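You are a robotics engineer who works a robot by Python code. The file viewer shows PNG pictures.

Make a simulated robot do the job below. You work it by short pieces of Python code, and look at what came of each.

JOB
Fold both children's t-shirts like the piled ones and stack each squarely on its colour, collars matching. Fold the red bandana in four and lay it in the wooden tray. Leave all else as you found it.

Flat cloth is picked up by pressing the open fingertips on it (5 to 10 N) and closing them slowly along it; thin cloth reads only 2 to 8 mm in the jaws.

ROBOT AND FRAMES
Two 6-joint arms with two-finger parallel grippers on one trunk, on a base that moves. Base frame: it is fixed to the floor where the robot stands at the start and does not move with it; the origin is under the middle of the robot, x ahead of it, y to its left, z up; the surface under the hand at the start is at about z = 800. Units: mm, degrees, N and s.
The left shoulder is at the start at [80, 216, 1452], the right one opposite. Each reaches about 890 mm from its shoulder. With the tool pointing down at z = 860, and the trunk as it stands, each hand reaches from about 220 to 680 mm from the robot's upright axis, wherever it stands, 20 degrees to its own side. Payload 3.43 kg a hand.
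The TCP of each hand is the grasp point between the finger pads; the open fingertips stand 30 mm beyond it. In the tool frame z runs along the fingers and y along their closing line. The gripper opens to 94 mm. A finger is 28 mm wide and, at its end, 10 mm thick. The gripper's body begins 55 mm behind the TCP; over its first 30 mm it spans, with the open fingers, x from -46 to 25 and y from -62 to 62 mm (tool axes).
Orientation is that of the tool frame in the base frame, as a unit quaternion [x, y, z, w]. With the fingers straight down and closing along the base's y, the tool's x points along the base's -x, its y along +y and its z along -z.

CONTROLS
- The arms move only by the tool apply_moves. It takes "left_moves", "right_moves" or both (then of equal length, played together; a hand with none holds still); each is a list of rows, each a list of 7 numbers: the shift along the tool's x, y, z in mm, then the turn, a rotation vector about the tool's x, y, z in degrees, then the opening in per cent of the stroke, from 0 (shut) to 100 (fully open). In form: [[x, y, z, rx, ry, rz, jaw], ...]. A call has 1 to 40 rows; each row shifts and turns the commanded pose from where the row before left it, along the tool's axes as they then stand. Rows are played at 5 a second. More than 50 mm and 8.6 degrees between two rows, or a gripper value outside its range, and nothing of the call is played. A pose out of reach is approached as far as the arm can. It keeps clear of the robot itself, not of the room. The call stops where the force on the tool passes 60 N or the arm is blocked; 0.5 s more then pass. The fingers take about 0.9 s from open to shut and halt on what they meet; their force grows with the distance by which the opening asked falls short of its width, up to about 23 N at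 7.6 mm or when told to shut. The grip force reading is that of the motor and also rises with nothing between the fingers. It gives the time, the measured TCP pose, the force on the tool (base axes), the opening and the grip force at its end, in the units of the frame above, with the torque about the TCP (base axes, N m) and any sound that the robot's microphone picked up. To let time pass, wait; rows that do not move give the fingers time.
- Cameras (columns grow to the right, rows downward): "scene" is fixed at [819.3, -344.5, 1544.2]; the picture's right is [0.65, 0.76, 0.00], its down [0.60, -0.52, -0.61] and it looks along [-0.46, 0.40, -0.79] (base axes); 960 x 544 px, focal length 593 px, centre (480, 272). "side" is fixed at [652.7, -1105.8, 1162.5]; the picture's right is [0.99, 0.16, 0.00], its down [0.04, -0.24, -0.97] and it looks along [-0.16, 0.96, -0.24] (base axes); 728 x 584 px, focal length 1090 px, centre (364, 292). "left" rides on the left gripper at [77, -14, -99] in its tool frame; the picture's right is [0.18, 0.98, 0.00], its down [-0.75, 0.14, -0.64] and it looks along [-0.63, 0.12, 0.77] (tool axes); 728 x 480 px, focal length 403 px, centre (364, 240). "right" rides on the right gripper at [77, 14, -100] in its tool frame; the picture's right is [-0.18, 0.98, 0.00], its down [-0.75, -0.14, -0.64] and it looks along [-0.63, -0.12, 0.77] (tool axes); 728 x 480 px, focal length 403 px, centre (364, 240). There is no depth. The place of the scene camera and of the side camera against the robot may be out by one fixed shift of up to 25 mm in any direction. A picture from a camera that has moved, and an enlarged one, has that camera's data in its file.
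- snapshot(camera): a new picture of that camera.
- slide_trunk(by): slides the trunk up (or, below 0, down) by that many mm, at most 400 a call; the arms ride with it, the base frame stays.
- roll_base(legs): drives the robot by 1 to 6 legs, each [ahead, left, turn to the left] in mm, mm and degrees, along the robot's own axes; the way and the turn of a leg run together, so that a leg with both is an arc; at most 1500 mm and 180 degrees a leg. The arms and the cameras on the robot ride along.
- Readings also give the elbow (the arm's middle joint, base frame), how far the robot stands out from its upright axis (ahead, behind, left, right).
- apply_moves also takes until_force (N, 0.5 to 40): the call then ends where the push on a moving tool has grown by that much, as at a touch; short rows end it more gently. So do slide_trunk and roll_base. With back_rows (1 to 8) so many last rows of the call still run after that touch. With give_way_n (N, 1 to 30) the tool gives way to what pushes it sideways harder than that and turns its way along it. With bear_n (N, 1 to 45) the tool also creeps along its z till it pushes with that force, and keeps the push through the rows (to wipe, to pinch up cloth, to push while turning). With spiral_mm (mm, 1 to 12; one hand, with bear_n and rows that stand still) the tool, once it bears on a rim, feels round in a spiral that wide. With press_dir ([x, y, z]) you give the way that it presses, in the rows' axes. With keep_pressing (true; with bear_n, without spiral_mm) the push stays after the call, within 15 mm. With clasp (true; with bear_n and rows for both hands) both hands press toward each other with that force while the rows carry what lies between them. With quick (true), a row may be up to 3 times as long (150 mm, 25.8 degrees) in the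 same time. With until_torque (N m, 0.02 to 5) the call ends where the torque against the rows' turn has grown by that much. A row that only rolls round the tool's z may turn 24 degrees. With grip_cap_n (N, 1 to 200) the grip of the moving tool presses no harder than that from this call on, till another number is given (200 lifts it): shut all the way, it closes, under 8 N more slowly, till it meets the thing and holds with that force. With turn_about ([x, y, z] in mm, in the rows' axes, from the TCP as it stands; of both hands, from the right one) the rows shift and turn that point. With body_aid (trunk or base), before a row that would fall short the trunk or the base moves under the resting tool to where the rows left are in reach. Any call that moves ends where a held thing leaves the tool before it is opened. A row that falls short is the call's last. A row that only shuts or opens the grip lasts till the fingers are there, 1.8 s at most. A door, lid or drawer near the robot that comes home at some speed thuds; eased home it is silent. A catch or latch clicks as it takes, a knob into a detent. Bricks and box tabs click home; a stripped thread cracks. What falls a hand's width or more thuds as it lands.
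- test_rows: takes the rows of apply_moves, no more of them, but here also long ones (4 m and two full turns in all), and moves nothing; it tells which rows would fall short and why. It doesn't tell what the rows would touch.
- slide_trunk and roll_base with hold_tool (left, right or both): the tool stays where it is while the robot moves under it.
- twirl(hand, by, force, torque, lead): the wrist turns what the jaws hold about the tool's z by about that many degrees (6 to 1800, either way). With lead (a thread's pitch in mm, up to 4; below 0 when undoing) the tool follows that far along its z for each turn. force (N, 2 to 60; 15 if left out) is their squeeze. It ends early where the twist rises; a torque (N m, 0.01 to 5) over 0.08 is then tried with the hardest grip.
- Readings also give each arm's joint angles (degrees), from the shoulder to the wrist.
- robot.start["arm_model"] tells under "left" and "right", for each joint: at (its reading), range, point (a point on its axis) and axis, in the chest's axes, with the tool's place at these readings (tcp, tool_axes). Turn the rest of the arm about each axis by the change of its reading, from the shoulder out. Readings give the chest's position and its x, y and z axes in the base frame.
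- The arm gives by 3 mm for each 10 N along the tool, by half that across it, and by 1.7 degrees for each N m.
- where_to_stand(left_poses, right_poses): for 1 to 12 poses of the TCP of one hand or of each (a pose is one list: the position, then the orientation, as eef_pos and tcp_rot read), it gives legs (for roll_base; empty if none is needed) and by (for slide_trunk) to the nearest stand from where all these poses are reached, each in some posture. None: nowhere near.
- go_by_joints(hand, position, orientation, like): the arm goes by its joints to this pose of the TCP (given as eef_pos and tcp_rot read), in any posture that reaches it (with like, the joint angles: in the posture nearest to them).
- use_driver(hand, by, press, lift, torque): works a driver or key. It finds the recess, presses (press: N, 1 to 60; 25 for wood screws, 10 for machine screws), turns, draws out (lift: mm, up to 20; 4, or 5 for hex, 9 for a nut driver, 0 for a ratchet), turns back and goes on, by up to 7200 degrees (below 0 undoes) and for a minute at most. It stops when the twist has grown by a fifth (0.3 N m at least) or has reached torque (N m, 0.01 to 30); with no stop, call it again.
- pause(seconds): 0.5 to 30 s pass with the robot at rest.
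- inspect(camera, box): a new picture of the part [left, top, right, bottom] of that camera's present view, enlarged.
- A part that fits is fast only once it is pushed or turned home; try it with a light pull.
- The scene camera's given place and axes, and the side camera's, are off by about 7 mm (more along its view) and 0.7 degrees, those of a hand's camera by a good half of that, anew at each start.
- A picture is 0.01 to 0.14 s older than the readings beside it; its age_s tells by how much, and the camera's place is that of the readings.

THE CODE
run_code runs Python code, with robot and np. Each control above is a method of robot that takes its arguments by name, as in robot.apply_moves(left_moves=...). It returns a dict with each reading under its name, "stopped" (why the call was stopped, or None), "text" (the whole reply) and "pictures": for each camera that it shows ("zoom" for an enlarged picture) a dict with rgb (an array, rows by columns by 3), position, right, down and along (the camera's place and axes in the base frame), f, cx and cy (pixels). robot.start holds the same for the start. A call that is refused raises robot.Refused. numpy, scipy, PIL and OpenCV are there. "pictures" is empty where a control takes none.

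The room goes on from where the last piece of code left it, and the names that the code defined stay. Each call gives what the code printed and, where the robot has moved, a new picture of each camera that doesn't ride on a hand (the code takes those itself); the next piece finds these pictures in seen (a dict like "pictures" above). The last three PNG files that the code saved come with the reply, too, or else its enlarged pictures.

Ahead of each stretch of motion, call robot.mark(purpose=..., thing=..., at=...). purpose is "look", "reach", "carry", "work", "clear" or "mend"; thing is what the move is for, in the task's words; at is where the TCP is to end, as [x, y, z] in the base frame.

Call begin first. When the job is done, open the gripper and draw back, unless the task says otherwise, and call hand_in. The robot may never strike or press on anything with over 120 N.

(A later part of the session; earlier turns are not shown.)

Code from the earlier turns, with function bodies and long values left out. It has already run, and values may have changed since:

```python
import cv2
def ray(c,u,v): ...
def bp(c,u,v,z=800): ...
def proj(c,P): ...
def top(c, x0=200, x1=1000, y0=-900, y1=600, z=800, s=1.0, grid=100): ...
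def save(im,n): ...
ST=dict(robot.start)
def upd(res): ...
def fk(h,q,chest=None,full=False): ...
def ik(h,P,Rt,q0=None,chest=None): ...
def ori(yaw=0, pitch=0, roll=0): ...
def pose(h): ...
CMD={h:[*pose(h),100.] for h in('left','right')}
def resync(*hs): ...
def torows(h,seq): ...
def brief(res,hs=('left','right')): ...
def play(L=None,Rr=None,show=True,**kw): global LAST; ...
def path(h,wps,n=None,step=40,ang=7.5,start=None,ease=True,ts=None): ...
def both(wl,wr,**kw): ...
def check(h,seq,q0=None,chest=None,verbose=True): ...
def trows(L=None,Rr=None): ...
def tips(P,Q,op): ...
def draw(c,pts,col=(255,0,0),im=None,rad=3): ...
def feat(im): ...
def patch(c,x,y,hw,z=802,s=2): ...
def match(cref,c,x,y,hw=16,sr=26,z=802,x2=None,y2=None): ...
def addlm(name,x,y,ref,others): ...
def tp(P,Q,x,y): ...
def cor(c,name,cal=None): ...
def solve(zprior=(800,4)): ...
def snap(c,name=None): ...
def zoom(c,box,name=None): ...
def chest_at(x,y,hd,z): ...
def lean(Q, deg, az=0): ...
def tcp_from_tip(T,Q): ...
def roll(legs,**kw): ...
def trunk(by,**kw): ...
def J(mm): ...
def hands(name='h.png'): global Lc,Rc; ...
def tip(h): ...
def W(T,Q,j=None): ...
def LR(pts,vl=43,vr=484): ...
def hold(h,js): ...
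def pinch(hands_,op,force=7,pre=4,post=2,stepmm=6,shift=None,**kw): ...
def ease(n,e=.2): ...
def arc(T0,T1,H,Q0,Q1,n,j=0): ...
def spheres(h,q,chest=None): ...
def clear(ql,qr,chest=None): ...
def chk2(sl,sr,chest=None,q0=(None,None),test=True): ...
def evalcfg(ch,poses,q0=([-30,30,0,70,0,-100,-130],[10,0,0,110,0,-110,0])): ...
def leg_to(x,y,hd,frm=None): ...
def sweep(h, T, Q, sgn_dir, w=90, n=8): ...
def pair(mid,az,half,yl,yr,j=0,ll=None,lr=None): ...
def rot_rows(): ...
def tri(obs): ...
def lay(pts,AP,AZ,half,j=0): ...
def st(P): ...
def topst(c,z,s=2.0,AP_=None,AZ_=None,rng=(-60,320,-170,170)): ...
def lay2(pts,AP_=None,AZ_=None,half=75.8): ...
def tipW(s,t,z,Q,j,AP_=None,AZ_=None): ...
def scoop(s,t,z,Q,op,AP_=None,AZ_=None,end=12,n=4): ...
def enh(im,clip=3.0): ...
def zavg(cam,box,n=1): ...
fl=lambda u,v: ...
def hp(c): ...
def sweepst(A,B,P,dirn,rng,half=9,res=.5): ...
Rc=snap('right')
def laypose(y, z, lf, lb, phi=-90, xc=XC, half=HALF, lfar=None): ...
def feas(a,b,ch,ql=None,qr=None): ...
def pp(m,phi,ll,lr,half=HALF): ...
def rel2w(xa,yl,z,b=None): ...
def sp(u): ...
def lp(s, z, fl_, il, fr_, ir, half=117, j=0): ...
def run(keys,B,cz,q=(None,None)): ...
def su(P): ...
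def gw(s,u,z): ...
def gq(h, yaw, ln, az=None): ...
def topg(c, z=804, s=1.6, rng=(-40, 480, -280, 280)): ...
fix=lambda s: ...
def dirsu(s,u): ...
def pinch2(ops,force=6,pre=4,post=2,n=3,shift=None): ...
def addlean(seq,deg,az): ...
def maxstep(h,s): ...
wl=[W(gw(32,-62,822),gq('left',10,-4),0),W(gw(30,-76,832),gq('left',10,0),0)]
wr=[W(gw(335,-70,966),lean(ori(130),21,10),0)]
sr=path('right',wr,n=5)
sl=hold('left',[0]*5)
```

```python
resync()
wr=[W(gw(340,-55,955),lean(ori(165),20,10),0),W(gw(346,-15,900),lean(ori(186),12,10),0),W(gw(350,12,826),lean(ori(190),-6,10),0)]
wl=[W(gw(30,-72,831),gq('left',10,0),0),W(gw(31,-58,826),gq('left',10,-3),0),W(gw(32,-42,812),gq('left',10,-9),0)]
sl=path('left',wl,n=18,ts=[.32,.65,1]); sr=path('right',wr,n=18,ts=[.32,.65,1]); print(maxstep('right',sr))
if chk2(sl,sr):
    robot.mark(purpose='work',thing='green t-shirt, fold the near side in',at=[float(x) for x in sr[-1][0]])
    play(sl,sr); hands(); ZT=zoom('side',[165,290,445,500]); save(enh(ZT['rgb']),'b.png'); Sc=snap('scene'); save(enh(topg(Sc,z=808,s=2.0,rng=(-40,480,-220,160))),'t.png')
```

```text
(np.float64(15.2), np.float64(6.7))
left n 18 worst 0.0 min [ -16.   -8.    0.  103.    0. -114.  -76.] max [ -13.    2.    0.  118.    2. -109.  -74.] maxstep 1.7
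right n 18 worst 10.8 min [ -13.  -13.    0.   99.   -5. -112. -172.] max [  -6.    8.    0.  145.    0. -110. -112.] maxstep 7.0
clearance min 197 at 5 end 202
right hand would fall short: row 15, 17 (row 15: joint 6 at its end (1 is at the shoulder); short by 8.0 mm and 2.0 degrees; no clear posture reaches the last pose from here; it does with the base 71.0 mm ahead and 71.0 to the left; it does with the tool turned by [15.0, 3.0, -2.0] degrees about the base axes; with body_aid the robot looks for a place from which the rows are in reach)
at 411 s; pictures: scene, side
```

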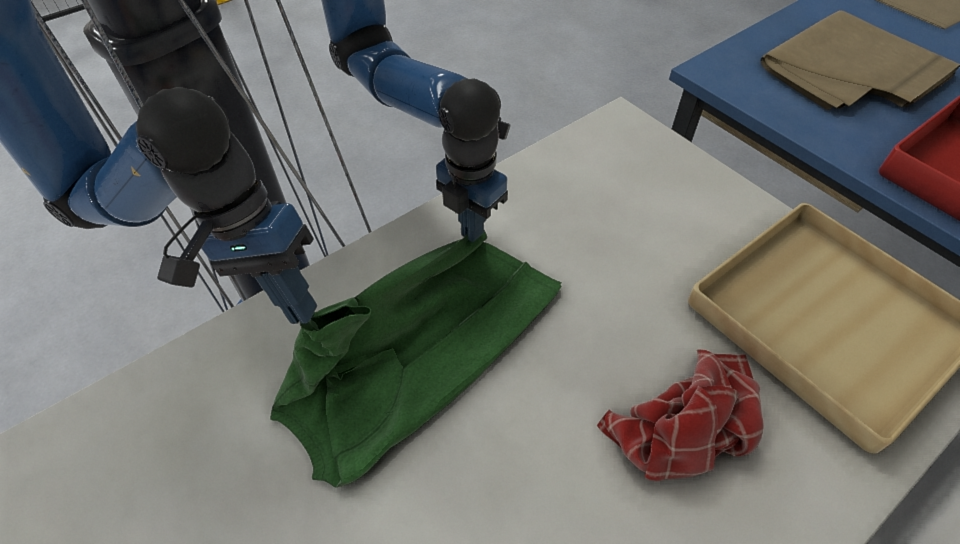

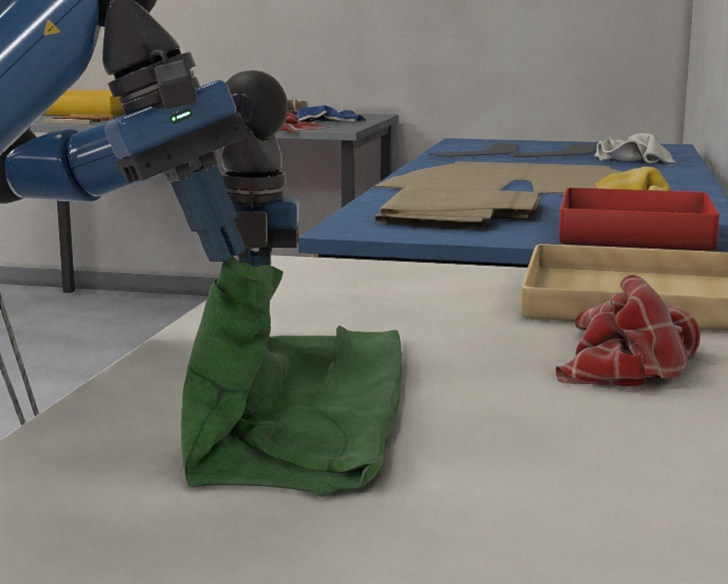

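```python
wr=[W(gw(340,-55,958),lean(ori(165),20,10),0),W(gw(346,-14,912),lean(ori(183),13,10),0)]
wl=[W(gw(30,-72,831),gq('left',10,0),0),W(gw(31,-60,827),gq('left',10,-3),0)]
sl=path('left',wl,n=11,ts=[.55,1]); sr=path('right',wr,n=11,ts=[.55,1]); print(maxstep('right',sr))
if chk2(sl,sr):
    robot.mark(purpose='work',thing='green t-shirt, fold the near side in',at=[float(x) for x in gw(350,12,856)])
    play(sl,sr); hands(); ZT=zoom('side',[165,290,445,500]); save(enh(ZT['rgb']),'b.png'); ZS=zoom('scene',[260,290,460,480]); save(enh(ZS['rgb']),'c.png')
```

```text
(np.float64(17.7), np.float64(6.8))
left n 11 worst 0.0 min [ -16.   -8.    0.  113.    0. -111.  -75.] max [ -14.   -4.    0.  118.    1. -109.  -74.] maxstep 1.1
right n 11 worst 0.0 min [ -13.  -13.    0.  127.   -5. -113. -167.] max [  -7.   -4.    0.  145.   -2. -111. -112.] maxstep 7.1
clearance min 197 at 5 end 201
every row is in reach
t 413.6 stopped: None
  left [356.3  49.8 856.9] z-ax [-0.04 -0.01 -1.  ] y-ax [ 0.98  0.17 -0.04] F [0.8, -1.0, -1.6] open 3.8 grip 22.9 q [-14.4, -4.7, 0.0, 113.3, 0.6, -111.0, -75.1] err [-0.5  0.5 -0.1]
  right [ 449.  -254.8  941.3] z-ax [ 0.22  0.04 -0.97] y-ax [ 0.06 -1.   -0.03] F [-0.8, 1.3, -1.0] open 3.2 grip 3.8 q [-6.7, -4.0, 0.0, 127.6, -1.3, -110.5, -167.5] err [ 0.4 -0.5  0.1]
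at 414 s; pictures: scene, side, h.png, b.png, c.png
```

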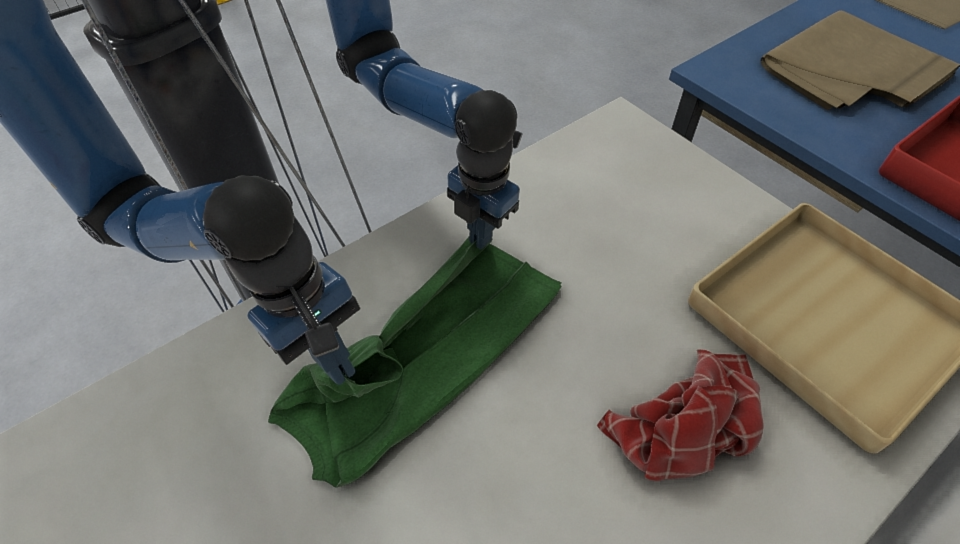

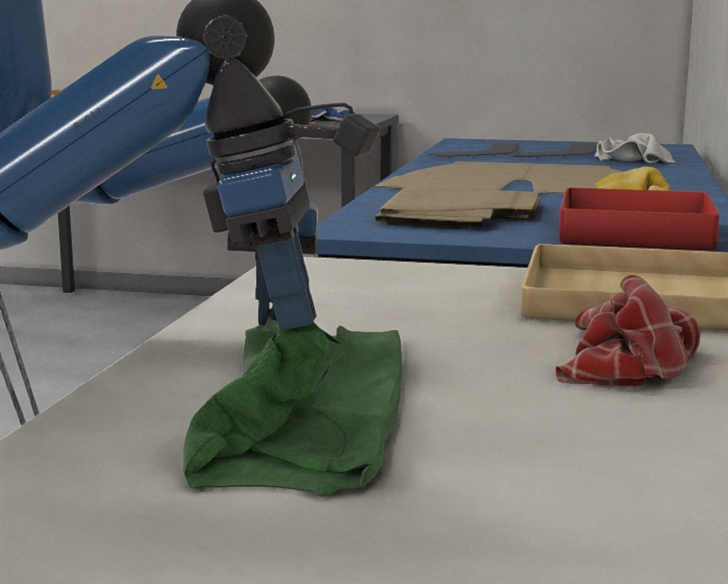

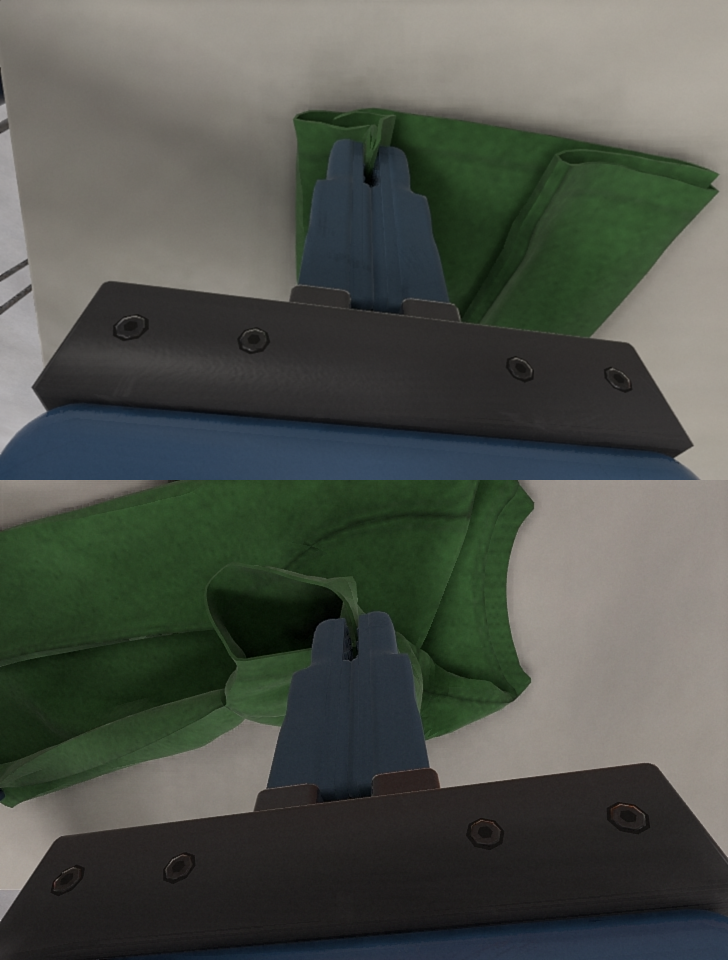

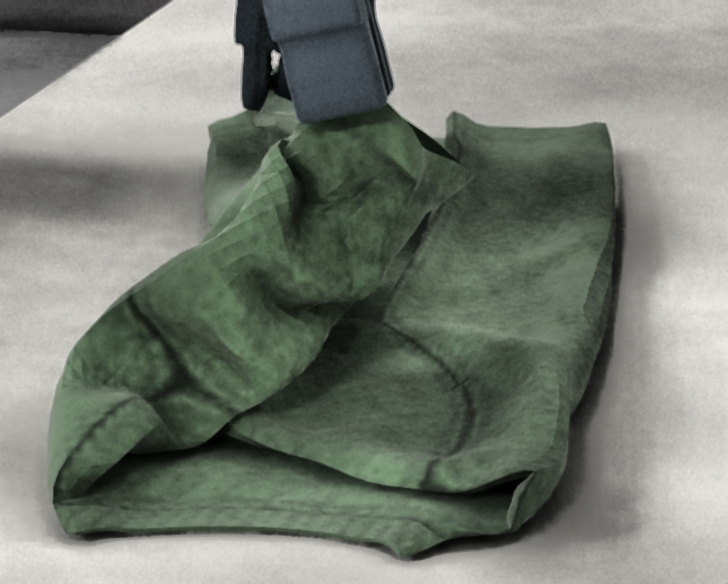

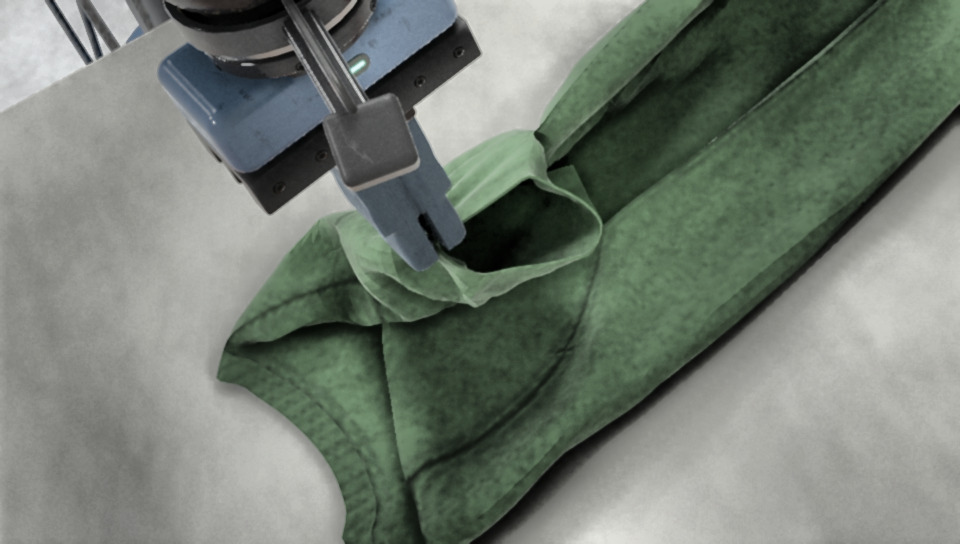

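```python
resync()
wr=[W(gw(338,2,868),lean(ori(183),6,10),0),W(gw(330,10,826),lean(ori(183),-6,10),0)]
wl=[W(gw(31,-50,821),gq('left',10,-6),0),W(gw(32,-42,812),gq('left',10,-9),0)]
sl=path('left',wl,n=8,ts=[.5,1]); sr=path('right',wr,n=8,ts=[.5,1])
if chk2(sl,sr):
    play(sl,sr); hands(); ZT=zoom('side',[165,290,445,500]); save(enh(ZT['rgb']),'b.png'); Sc=snap('scene'); save(enh(topg(Sc,z=808,s=2.0,rng=(-40,480,-220,160))),'t.png')
```

```text
left n 8 worst 0.0 min [ -14.   -4.    0.  103.    1. -114.  -76.] max [ -13.    2.    0.  113.    2. -111.  -75.] maxstep 1.6
right n 8 worst 0.0 min [  -8.   -4.    0.   99.   -1. -112. -167.] max [  -7.    8.    0.  126.    1. -110. -166.] maxstep 5.0
clearance min 189 at 7 end 189
every row is in reach
t 415.7 stopped: None
  left [378.3  51.9 841.5] z-ax [-0.16 -0.03 -0.99] y-ax [ 0.97  0.17 -0.16] F [-0.1, 1.9, 0.5] open 3.8 grip 23.2 q [-12.8, 1.8, 0.0, 103.0, 2.3, -113.7, -76.2] err [ 0.5 -0.1 -0.1]
  right [ 479.6 -233.2  857. ] z-ax [-0.1  -0.02 -0.99] y-ax [ 0.05 -1.    0.01] F [-0.1, -0.7, -1.3] open 2.9 grip 3.4 q [-7.5, 7.7, 0.0, 98.9, 0.8, -112.6, -165.3] err [ 0.4 -0.5  1.2]
at 416 s; pictures: scene, side, h.png, b.png, t.png
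```

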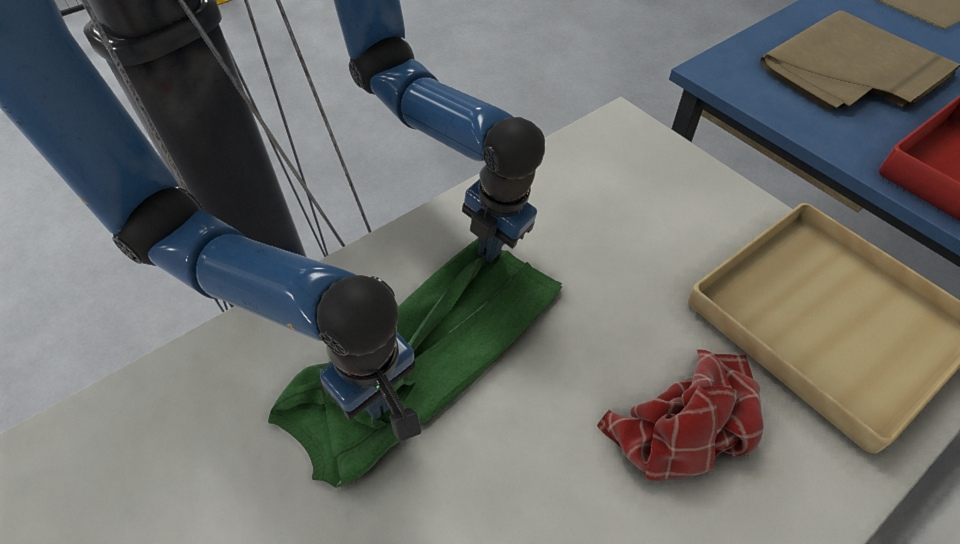

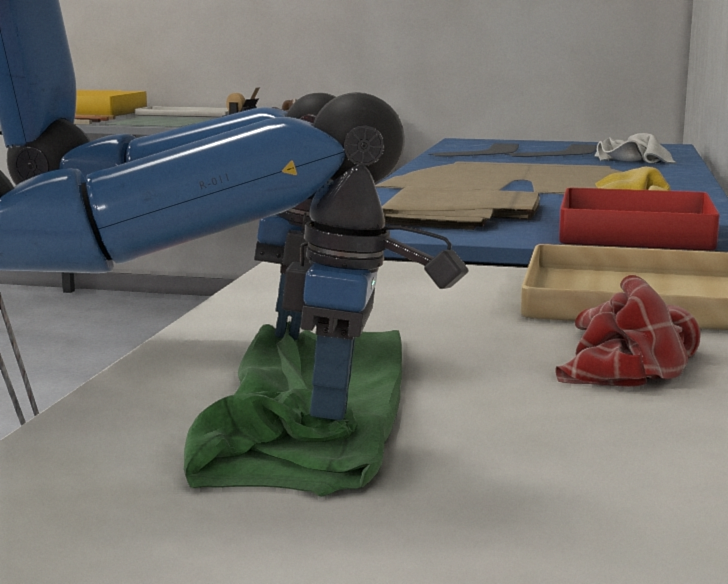

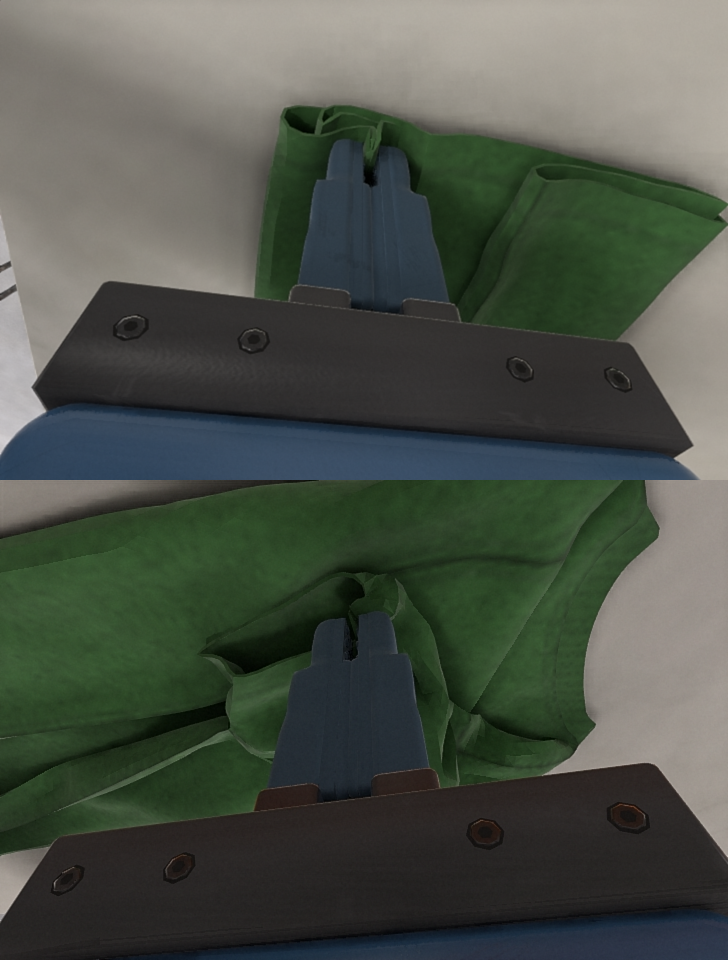

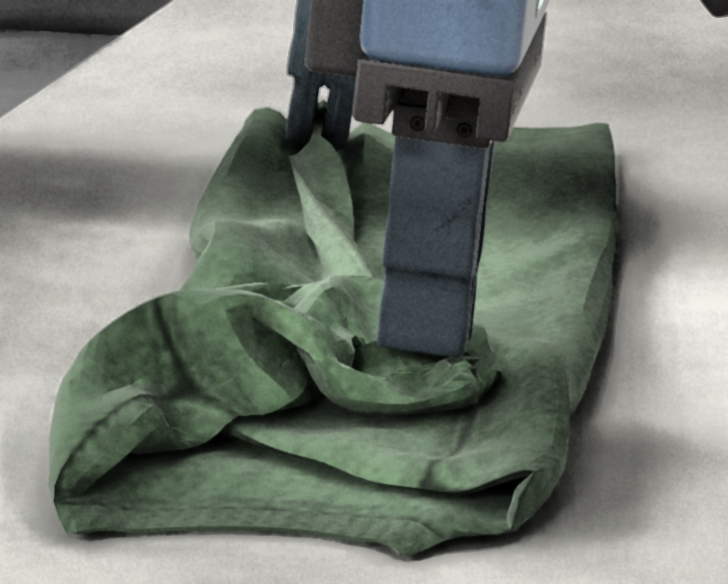

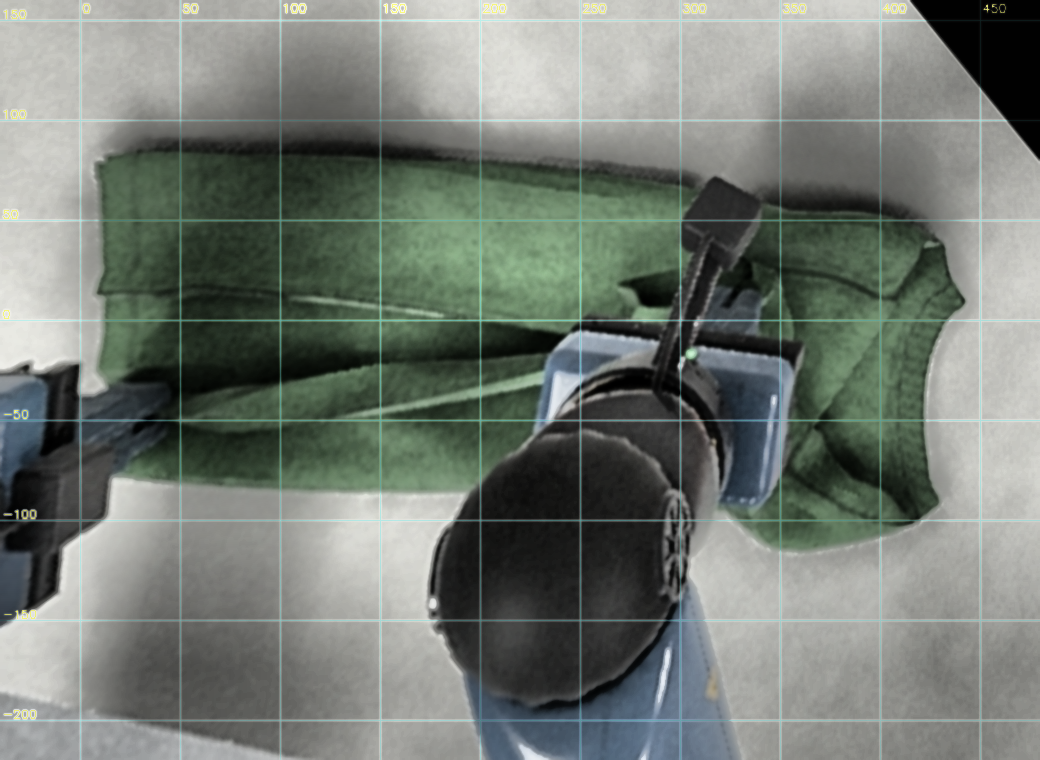

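```python
resync()
T0=tip('right'); Q0=CMD['right'][1]
wl=[W(gw(32,-36,815),gq('left',10,-8),J(20)),W(gw(32,-2,814),gq('left',10,-3),J(24)),W(gw(40,10,835),gq('left',10,0),J(24)),W(gw(150,-30,905),lean(gq('left',10,10),12,-80),J(16))]
wr=[W(T0+[0,0,2],Q0,J(22)),W(T0+[0,0,28],lean(Q0,5,10),J(24)),W(gw(345,-10,885),lean(ori(170),7,10),J(26)),W(gw(385,-75,915),lean(ori(140),16,10),J(26))]
ts=[.18,.42,.6,1]
sl=fix(path('left',wl,n=18,ts=ts)); sr=fix(path('right',wr,n=18,ts=ts)); print(maxstep('left',sl),maxstep('right',sr))
if chk2(sl,sr):
    robot.mark(purpose='clear',thing='green t-shirt, near flap',at=[float(x) for x in sr[-1][0]])
    play(sl,sr); hands(); ZT=zoom('side',[175,350,405,500]); save(enh(ZT['rgb']),'b.png'); ZS=zoom('scene',[260,320,440,470]); save(enh(ZS['rgb']),'c.png')
```

```text
(np.float64(26.5), np.float64(2.4)) (np.float64(16.1), np.float64(5.1))
left n 18 worst 0.0 min [ -28.   -0.    0.  101.    0. -114.  -77.] max [ -12.    5.    0.  121.    6. -107.  -59.] maxstep 3.8
right n 18 worst 0.0 min [  -8.  -16.    0.   99.   -1. -113. -165.] max [   1.    8.    0.  139.    1. -106. -131.] maxstep 4.9
clearance min 157 at 17 end 157
every row is in reach
t 419.8 stopped: None
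  left [400.2 -57.6 933.5] z-ax [ 0.2  -0.17 -0.97] y-ax [0.96 0.21 0.16] F [0.2, -0.2, -0.1] open 17.6 grip 0.0 q [-27.6, 0.1, 0.0, 121.3, 5.8, -107.1, -58.2] err [ 0.9  0.2 -0.4]
  right [ 394.  -303.2  943.9] z-ax [ 0.27  0.05 -0.96] y-ax [-0.61 -0.76 -0.21] F [-0.2, 0.4, 0.3] open 25.0 grip 0.0 q [0.9, -16.2, 0.0, 138.7, 0.5, -106.5, -131.1] err [0.1 0.4 0.1]
at 420 s; pictures: scene, side, h.png, b.png, c.png
```

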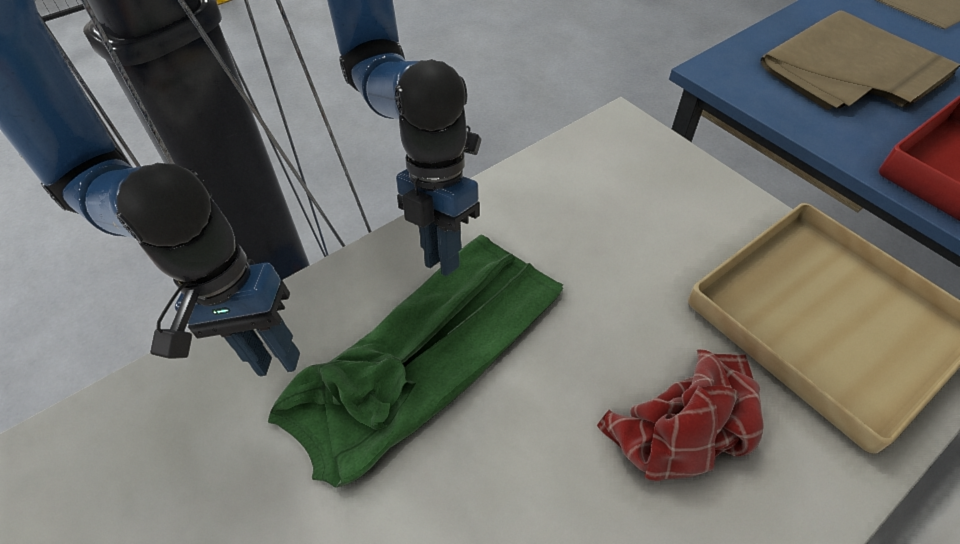

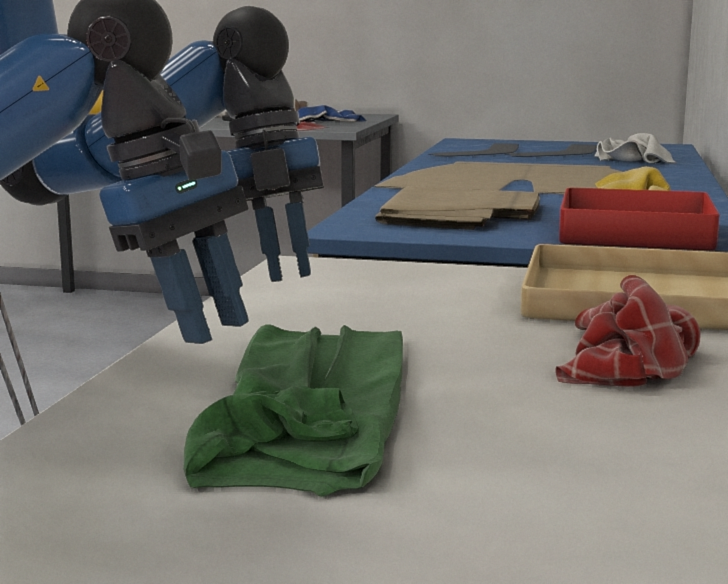

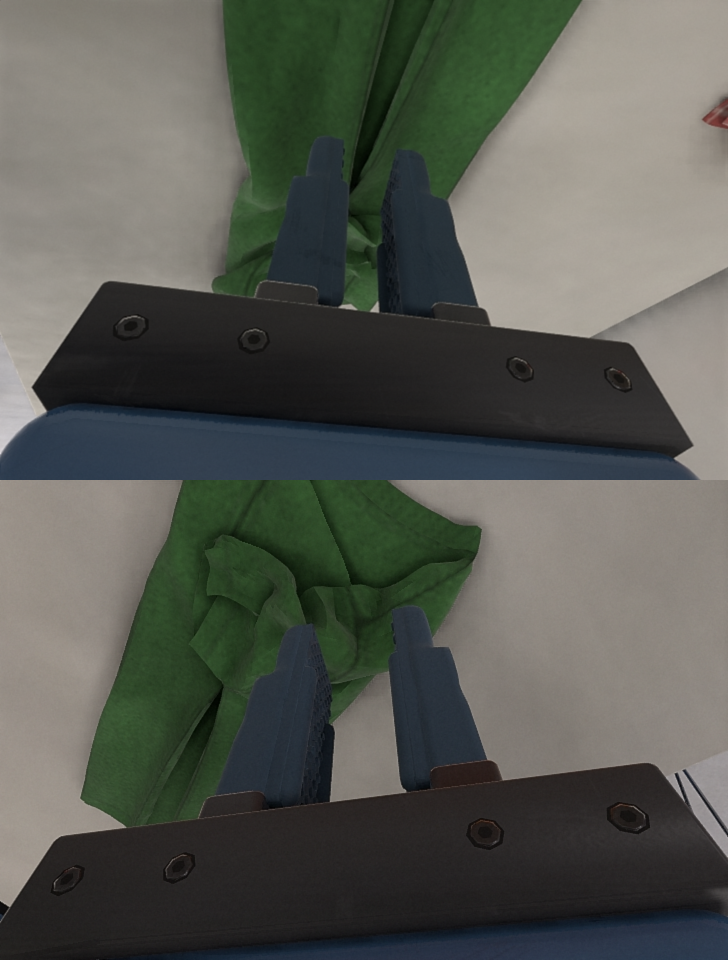

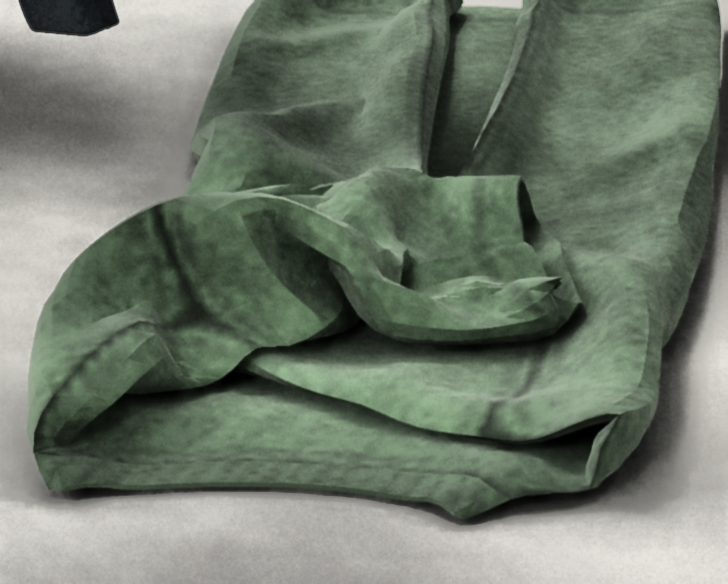

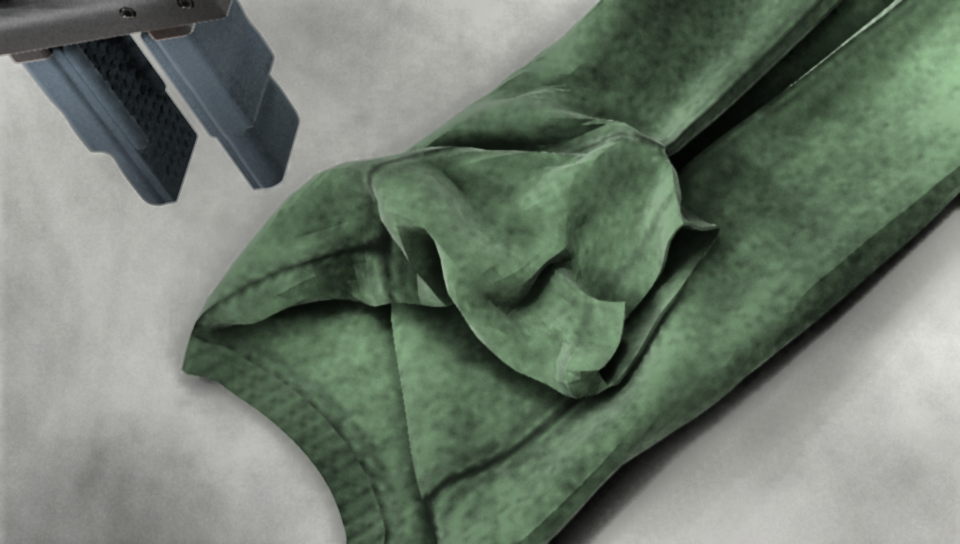

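```python
ZR=zoom('right',[170,20,490,260]); save(enh(ZR['rgb']),'a.png')
for n_,a,b in [('junction',(385,243),(195,315)),('seam crest',(372,180),(160,208)),('rim',(420,228),(262,200)),('under tip',(447,306),(352,318)),('top corner',(578,396),(582,305)),('tab',(624,303),(560,278)),('low corner',(682,225),(520,177)),('neckN',(185,370),(50,492)),('neck seam',(195,330),(35,452))]:
    X,r=tri([(ZS,a),(ZT,b)]); print(n_,su(X),r,proj(ZR,X).round(0))
Sc=snap('scene'); save(np.vstack([enh(topg(Sc,z=806,s=2.0,rng=(-40,480,-150,120))),enh(topg(Rc,z=806,s=2.0,rng=(-40,480,-150,120)))]),'t.png')
```

```text
junction [353. -67. 818.] [0.1 0.1] [423. 242.]
seam crest [344. -76. 844.] [1. 1.] [411. 316.]
rim [347. -47. 847.] [1.8 1.8] [325. 254.]
under tip [357. -27. 820.] [2.4 2.4] [311. 156.]
top corner [352.  34. 821.] [2.4 2.4] [117.  49.]
tab [317.  25. 818.] [6.3 6.3] [120. 170.]
low corner [284.  19. 833.] [0.3 0.3] [ 81. 279.]
neckN [428. -95. 800.] [0.5 0.5] [666.  51.]
neck seam [ 417. -100.  806.] [0. 0.] [655. 106.]
at 420 s; pictures: a.png, t.png
```

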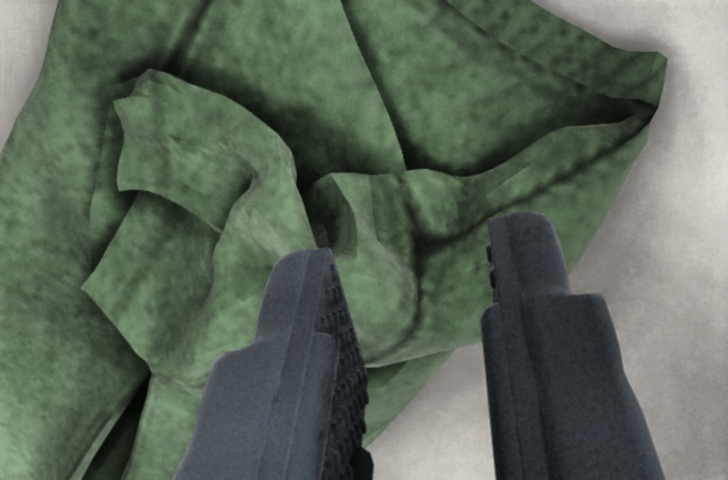

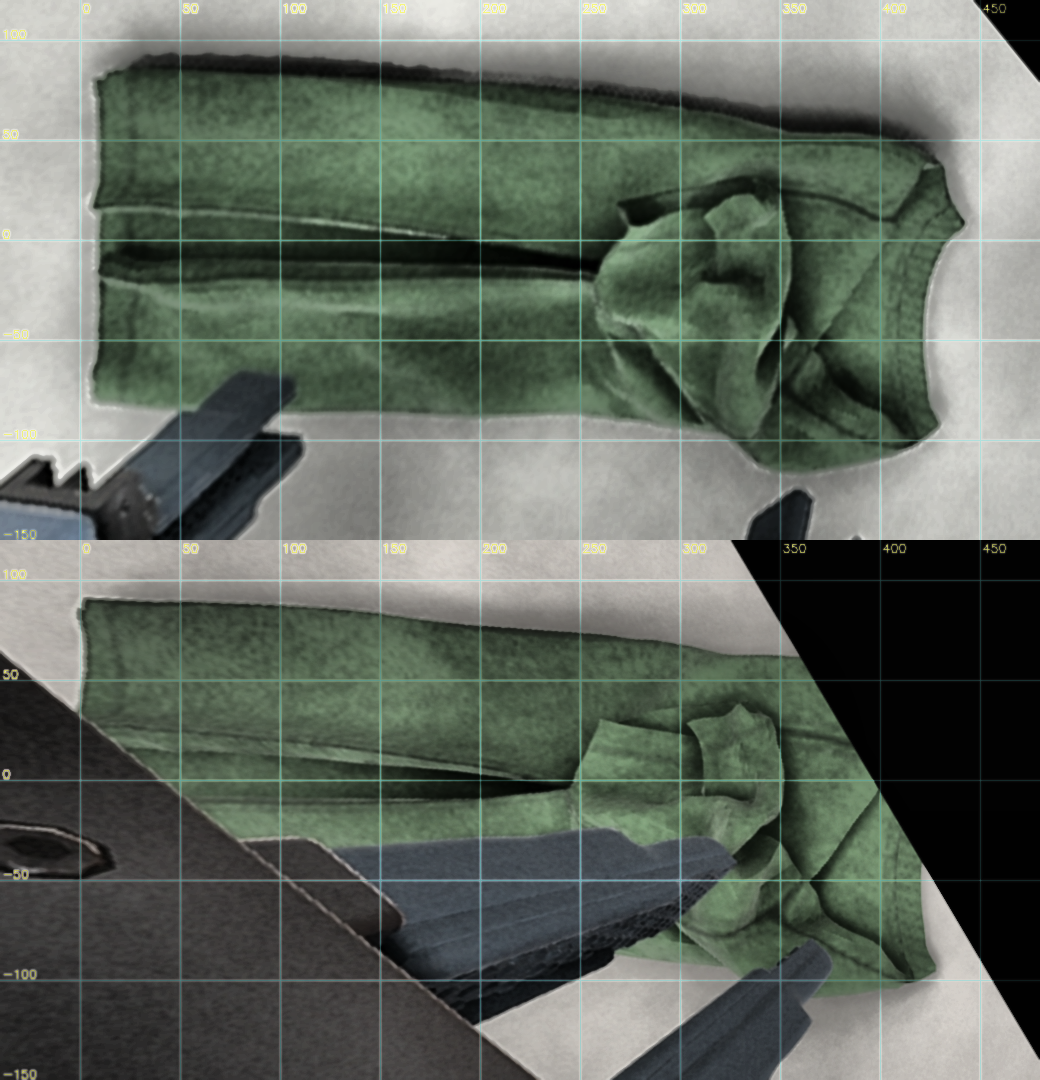

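```python
az2=-87.5; E2=np.array([np.cos(np.radians(az2)),np.sin(np.radians(az2)),0]); U2=np.array([-E2[1],E2[0],0]); C2=gw(435,-43,0)
def lw(a,b,z): return C2+E2*a+U2*b+np.array([0,0,z],float)
def ab(P): P=np.array(P)-C2; return np.round([P@E2,P@U2,P[2]],0)
print('grip',ab(gw(338,24,812)),'farfold',ab(gw(380,55,0)),ab(gw(300,68,0)),ab(gw(220,78,0)),'armpitN',ab(gw(258,-18,0)))
g0=W(gw(338,24,812),gq('right',22,-3),J(34))
top_=W(lw(-112,-85,935),gq('right',0,18),0)
out_=W(lw(-112,-218,835),gq('right',-22,30),0)
pin_=W(lw(-62,5,808),lean(ori(-60),33,-70),0)
print(out_[0])
for B in [(-107,-160,5),(-120,-175,0),(-90,-160,0)]:
    ch=chest_at(*B,1360); q=(np.array(ST['left_joint angles']),np.array(ST['right_joint angles']))
    for r_ in (g0,top_,out_):
        e1,e2,c,ql,qr=feas(pin_,r_,ch,*q); print(B,round(e1),round(e2),round(c),ql.round(0),qr.round(0))
```

```text
grip [-105.   54.  812.] farfold [-67.  90.   0.] [-148.   92.    0.] [-229.   92.    0.] armpitN [-179.    2.    0.]
[ 205.6045824  -237.85477093  860.98076211]
(-107, -160, 5) 0 0 -21 [-32.  24.   0.  65.  24. -66. -39.] [-10.  29.   0.  65.  -0. -97. -97.]
(-107, -160, 5) 0 0 11 [-32.  24.   0.  65.  24. -66. -39.] [ -19.    0.    0.  126.   -8. -110.  -69.]
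(-107, -160, 5) 0 0 66 [-32.  24.   0.  65.  24. -66. -39.] [-50. -24.   0. 125. -29. -93. -17.]
(-120, -175, 0) 0 0 -21 [-25.  22.   0.  69.  25. -68. -40.] [-16.  37.   0.  51.  -0. -91. -96.]
(-120, -175, 0) 0 0 11 [-25.  22.   0.  69.  25. -68. -40.] [ -26.    6.    0.  120.   -8. -109.  -68.]
(-120, -175, 0) 0 0 58 [-25.  22.   0.  69.  25. -68. -40.] [-52. -18.   0. 121. -29. -93. -20.]
(-90, -160, 0) 0 0 -21 [-28.  18.   0.  75.  23. -69. -36.] [-15.  30.   0.  63.  -0. -96. -97.]
(-90, -160, 0) 0 0 11 [-28.  18.   0.  75.  23. -69. -36.] [ -25.    1.    0.  125.   -8. -110.  -68.]
(-90, -160, 0) 0 0 72 [-28.  18.   0.  75.  23. -69. -36.] [-56. -23.   0. 124. -29. -94. -16.]
at 420 s; pictures: none, as the robot has not moved
```

```python
robot.mark(purpose='mend',thing='green t-shirt, near cuff',at=[float(x) for x in g0[0]])
roll([leg_to(-108,-160,4)])
h0=W(gw(338,24,846),gq('right',22,-3),J(34))
sr=path('right',[W(gw(350,-20,890),gq('right',30,6),J(32)),h0],step=30); 
sl=path('left',[W(lw(-235,-10,915),lean(ori(-66),22,-55),0)],n=len(sr))
sl=[(p,q,0) for p,q,j in sl]
if chk2(sl,sr):
    play(sl,sr); hands()
    a=enh(Rc['rgb']).copy(); Q=g0[1]; T=g0[0]+30*Q.apply([0,0,1])+[0,0,6]
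    for sg in (-1,1):
        pts=[proj(Rc,T+Q.apply([x,sg*y,0])) for x,y in ((-14,17),(14,17),(14,27),(-14,27))]
        cv2.polylines(a,[np.int32(pts)],True,(255,0,0),1)
    save(cv2.resize(a[0:300,150:600],None,fx=2,fy=2,interpolation=cv2.INTER_CUBIC),'a.png')
```

```text
None [-106.2, -160.2, 3.9] [-108.7, -161.3, 1360.0]
left n 10 worst 0.0 min [ -27.    1.    0.  103.    6. -107.  -58.] max [ -17.   15.    0.  121.   15. -100.  -48.] maxstep 2.4
right n 10 worst 0.0 min [ -11.  -14.    0.   69.   -0. -112. -129.] max [  -0.   30.    0.  137.    2. -102.  -97.] maxstep 12.6
clearance min 84 at 9 end 84
every row is in reach
t 424.3 stopped: None
  left [ 416.2 -102.6  942.5] z-ax [ 0.21 -0.31 -0.93] y-ax [0.91 0.42 0.07] F [0.5, -1.5, -0.7] open 0.0 grip 18.0 q [-17.4, 14.8, 0.0, 102.7, 14.7, -100.4, -48.0] err [ 0.7 -0.3 -0.3]
  right [ 493.7 -238.3  875.4] z-ax [-0.05 -0.02 -1.  ] y-ax [-0.93 -0.37  0.05] F [0.2, 0.2, -0.6] open 34.2 grip 0.0 q [-10.8, 30.3, 0.0, 69.0, -0.3, -102.2, -97.3] err [ 0.9 -0.2 -0.6]
at 424 s; pictures: scene, side, h.png, a.png
```

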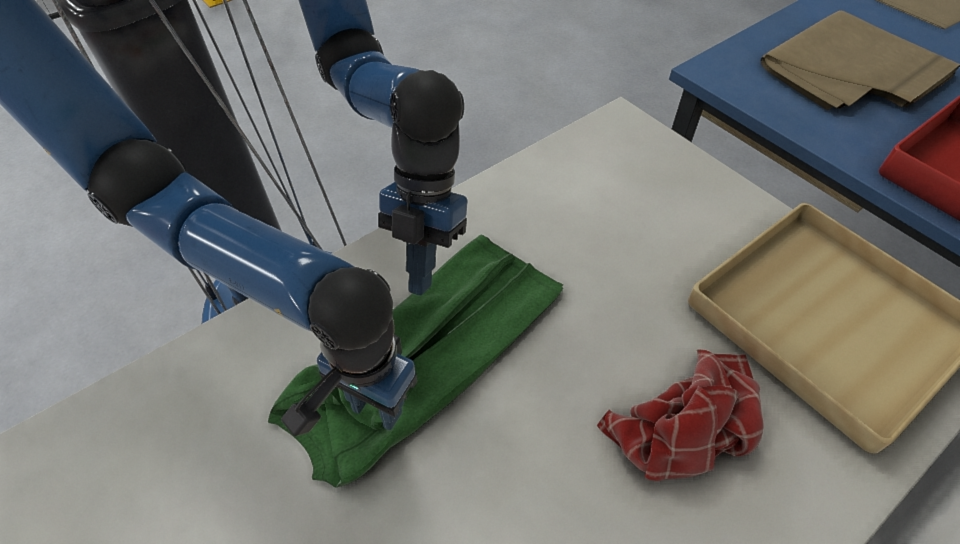

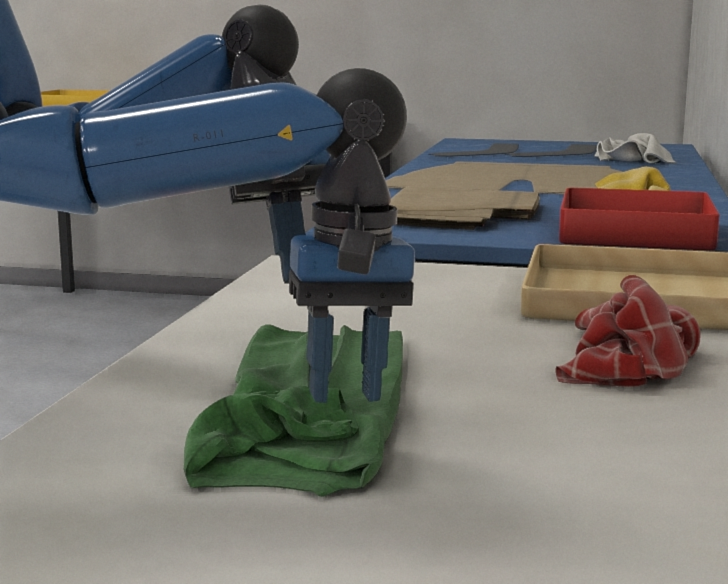

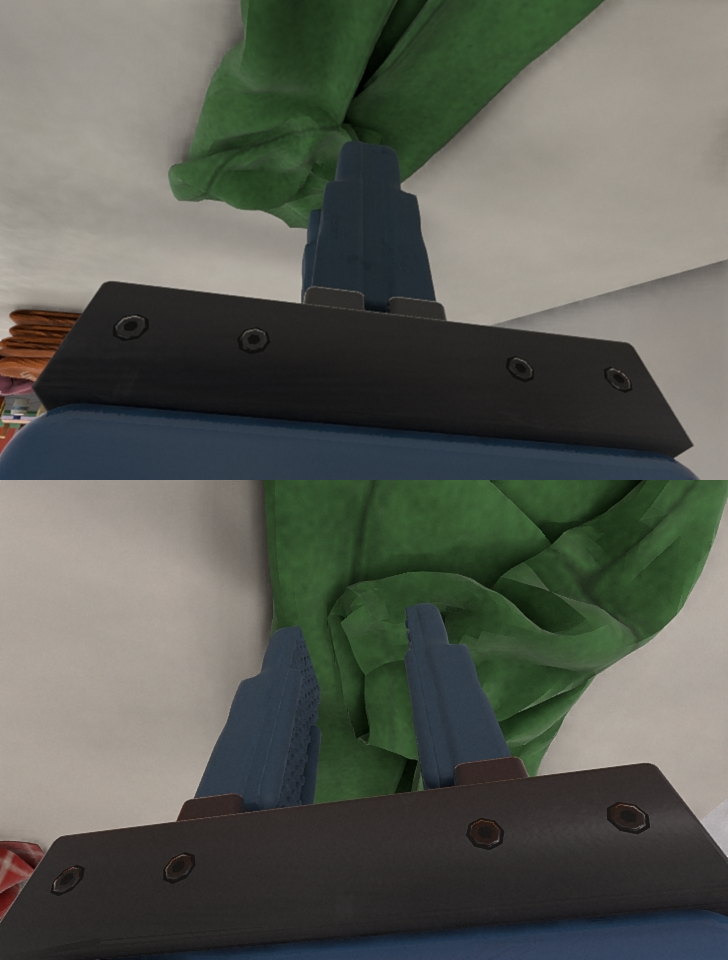

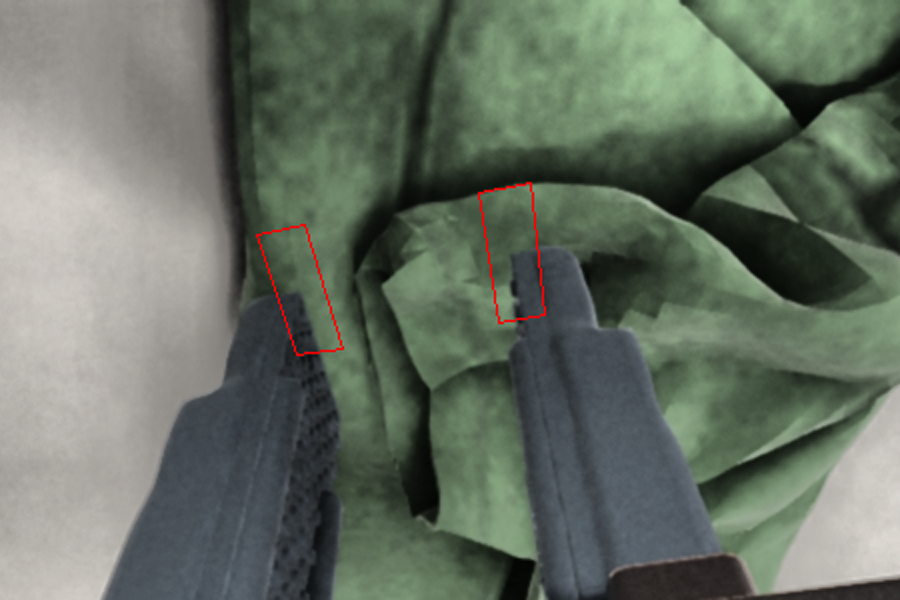

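```python
resync()
nC=np.array([np.cos(np.radians(22)),np.sin(np.radians(22)),0]); Tg=gw(335,21,812.5); Qc=gq('right',22,-3)
sr=path('right',[W(Tg,Qc,J(34))],n=4)
sr+=[W(Tg-nC*d_,Qc,j) for d_,j in ((1,J(25)),(4,J(16)),(8,0),(10,0),(10,0),(10,0))]
play(None,sr); ZR=zoom('right',[230,50,500,260]); save(enh(ZR['rgb']),'a.png')
```

```text
t 426.9 stopped: None
  right [ 479.4 -239.2  843. ] z-ax [-0.05 -0.02 -1.  ] y-ax [-0.93 -0.37  0.06] F [0.7, -0.2, 0.1] open 2.9 grip 22.4 q [-11.1, 27.9, 0.0, 67.2, -0.4, -98.2, -96.9] err [-0.6  0.2  0.5]
at 427 s; pictures: scene, side, a.png
```

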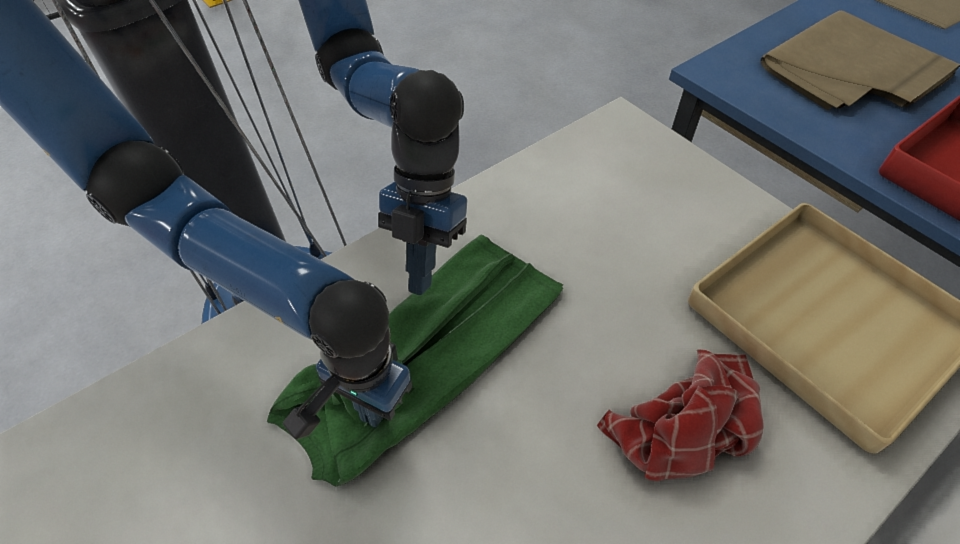

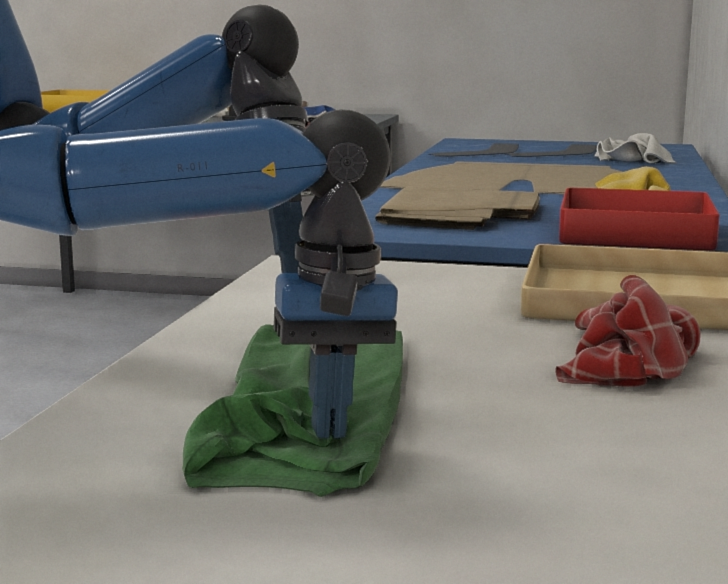

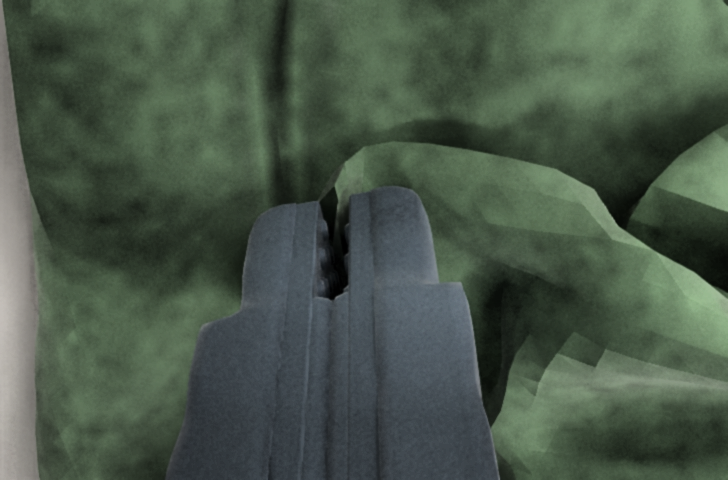

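```python
resync()
wr=[W(lw(-104,20,875),gq('right',16,3),0),W(lw(-104,-60,922),gq('right',0,16),0),W(lw(-108,-160,885),gq('right',-18,27),0)]
Qp=lean(ori(-60),33,-70)
wl=[W(lw(-232,-5,915),lean(ori(-66),23,-55),0),W(lw(-215,10,905),lean(ori(-64),27,-60),0),W(lw(-85,12,850),Qp,0)]
ts=[.27,.6,1]
sl=path('left',wl,n=18,ts=ts); sr=path('right',wr,n=18,ts=ts); print(maxstep('left',sl),maxstep('right',sr))
if chk2(sl,sr):
    robot.mark(purpose='mend',thing='green t-shirt, near flap',at=[float(x) for x in sr[-1][0]])
    play(sl,sr); hands(); ZT=zoom('side',[85,290,425,510]); save(enh(ZT['rgb']),'b.png'); ZS=zoom('scene',[220,270,440,490]); save(enh(ZS['rgb']),'c.png')
```

```text
(np.float64(27.4), np.float64(1.4)) (np.float64(20.4), np.float64(3.8))
left n 18 worst 0.0 min [ -28.   15.    0.   75.   15. -100.  -48.] max [-17.  23.   0. 103.  24. -75. -38.] maxstep 4.5
right n 18 worst 0.0 min [ -36.  -15.    0.   69.  -23. -110.  -97.] max [-11.  27.   0. 129.   0. -98. -38.] maxstep 6.2
clearance min 67 at 7 end 69
every row is in reach
t 431.3 stopped: None
  left [ 445.2 -244.6  875.2] z-ax [ 0.18 -0.51 -0.84] y-ax [ 0.87  0.48 -0.1 ] F [1.4, -0.2, 0.1] open 0.0 grip 18.5 q [-27.8, 22.5, 0.0, 75.5, 24.1, -75.2, -37.4] err [0.3 0.5 0. ]
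  right [ 264.1 -241.1  911.8] z-ax [ 0.43 -0.14 -0.89] y-ax [-0.85  0.27 -0.46] F [0.0, 0.6, -0.8] open 2.9 grip 22.3 q [-36.2, -15.1, 0.0, 128.8, -23.2, -98.0, -38.3] err [-0.6 -0.4  0.1]
at 431 s; pictures: scene, side, h.png, b.png, c.png
```

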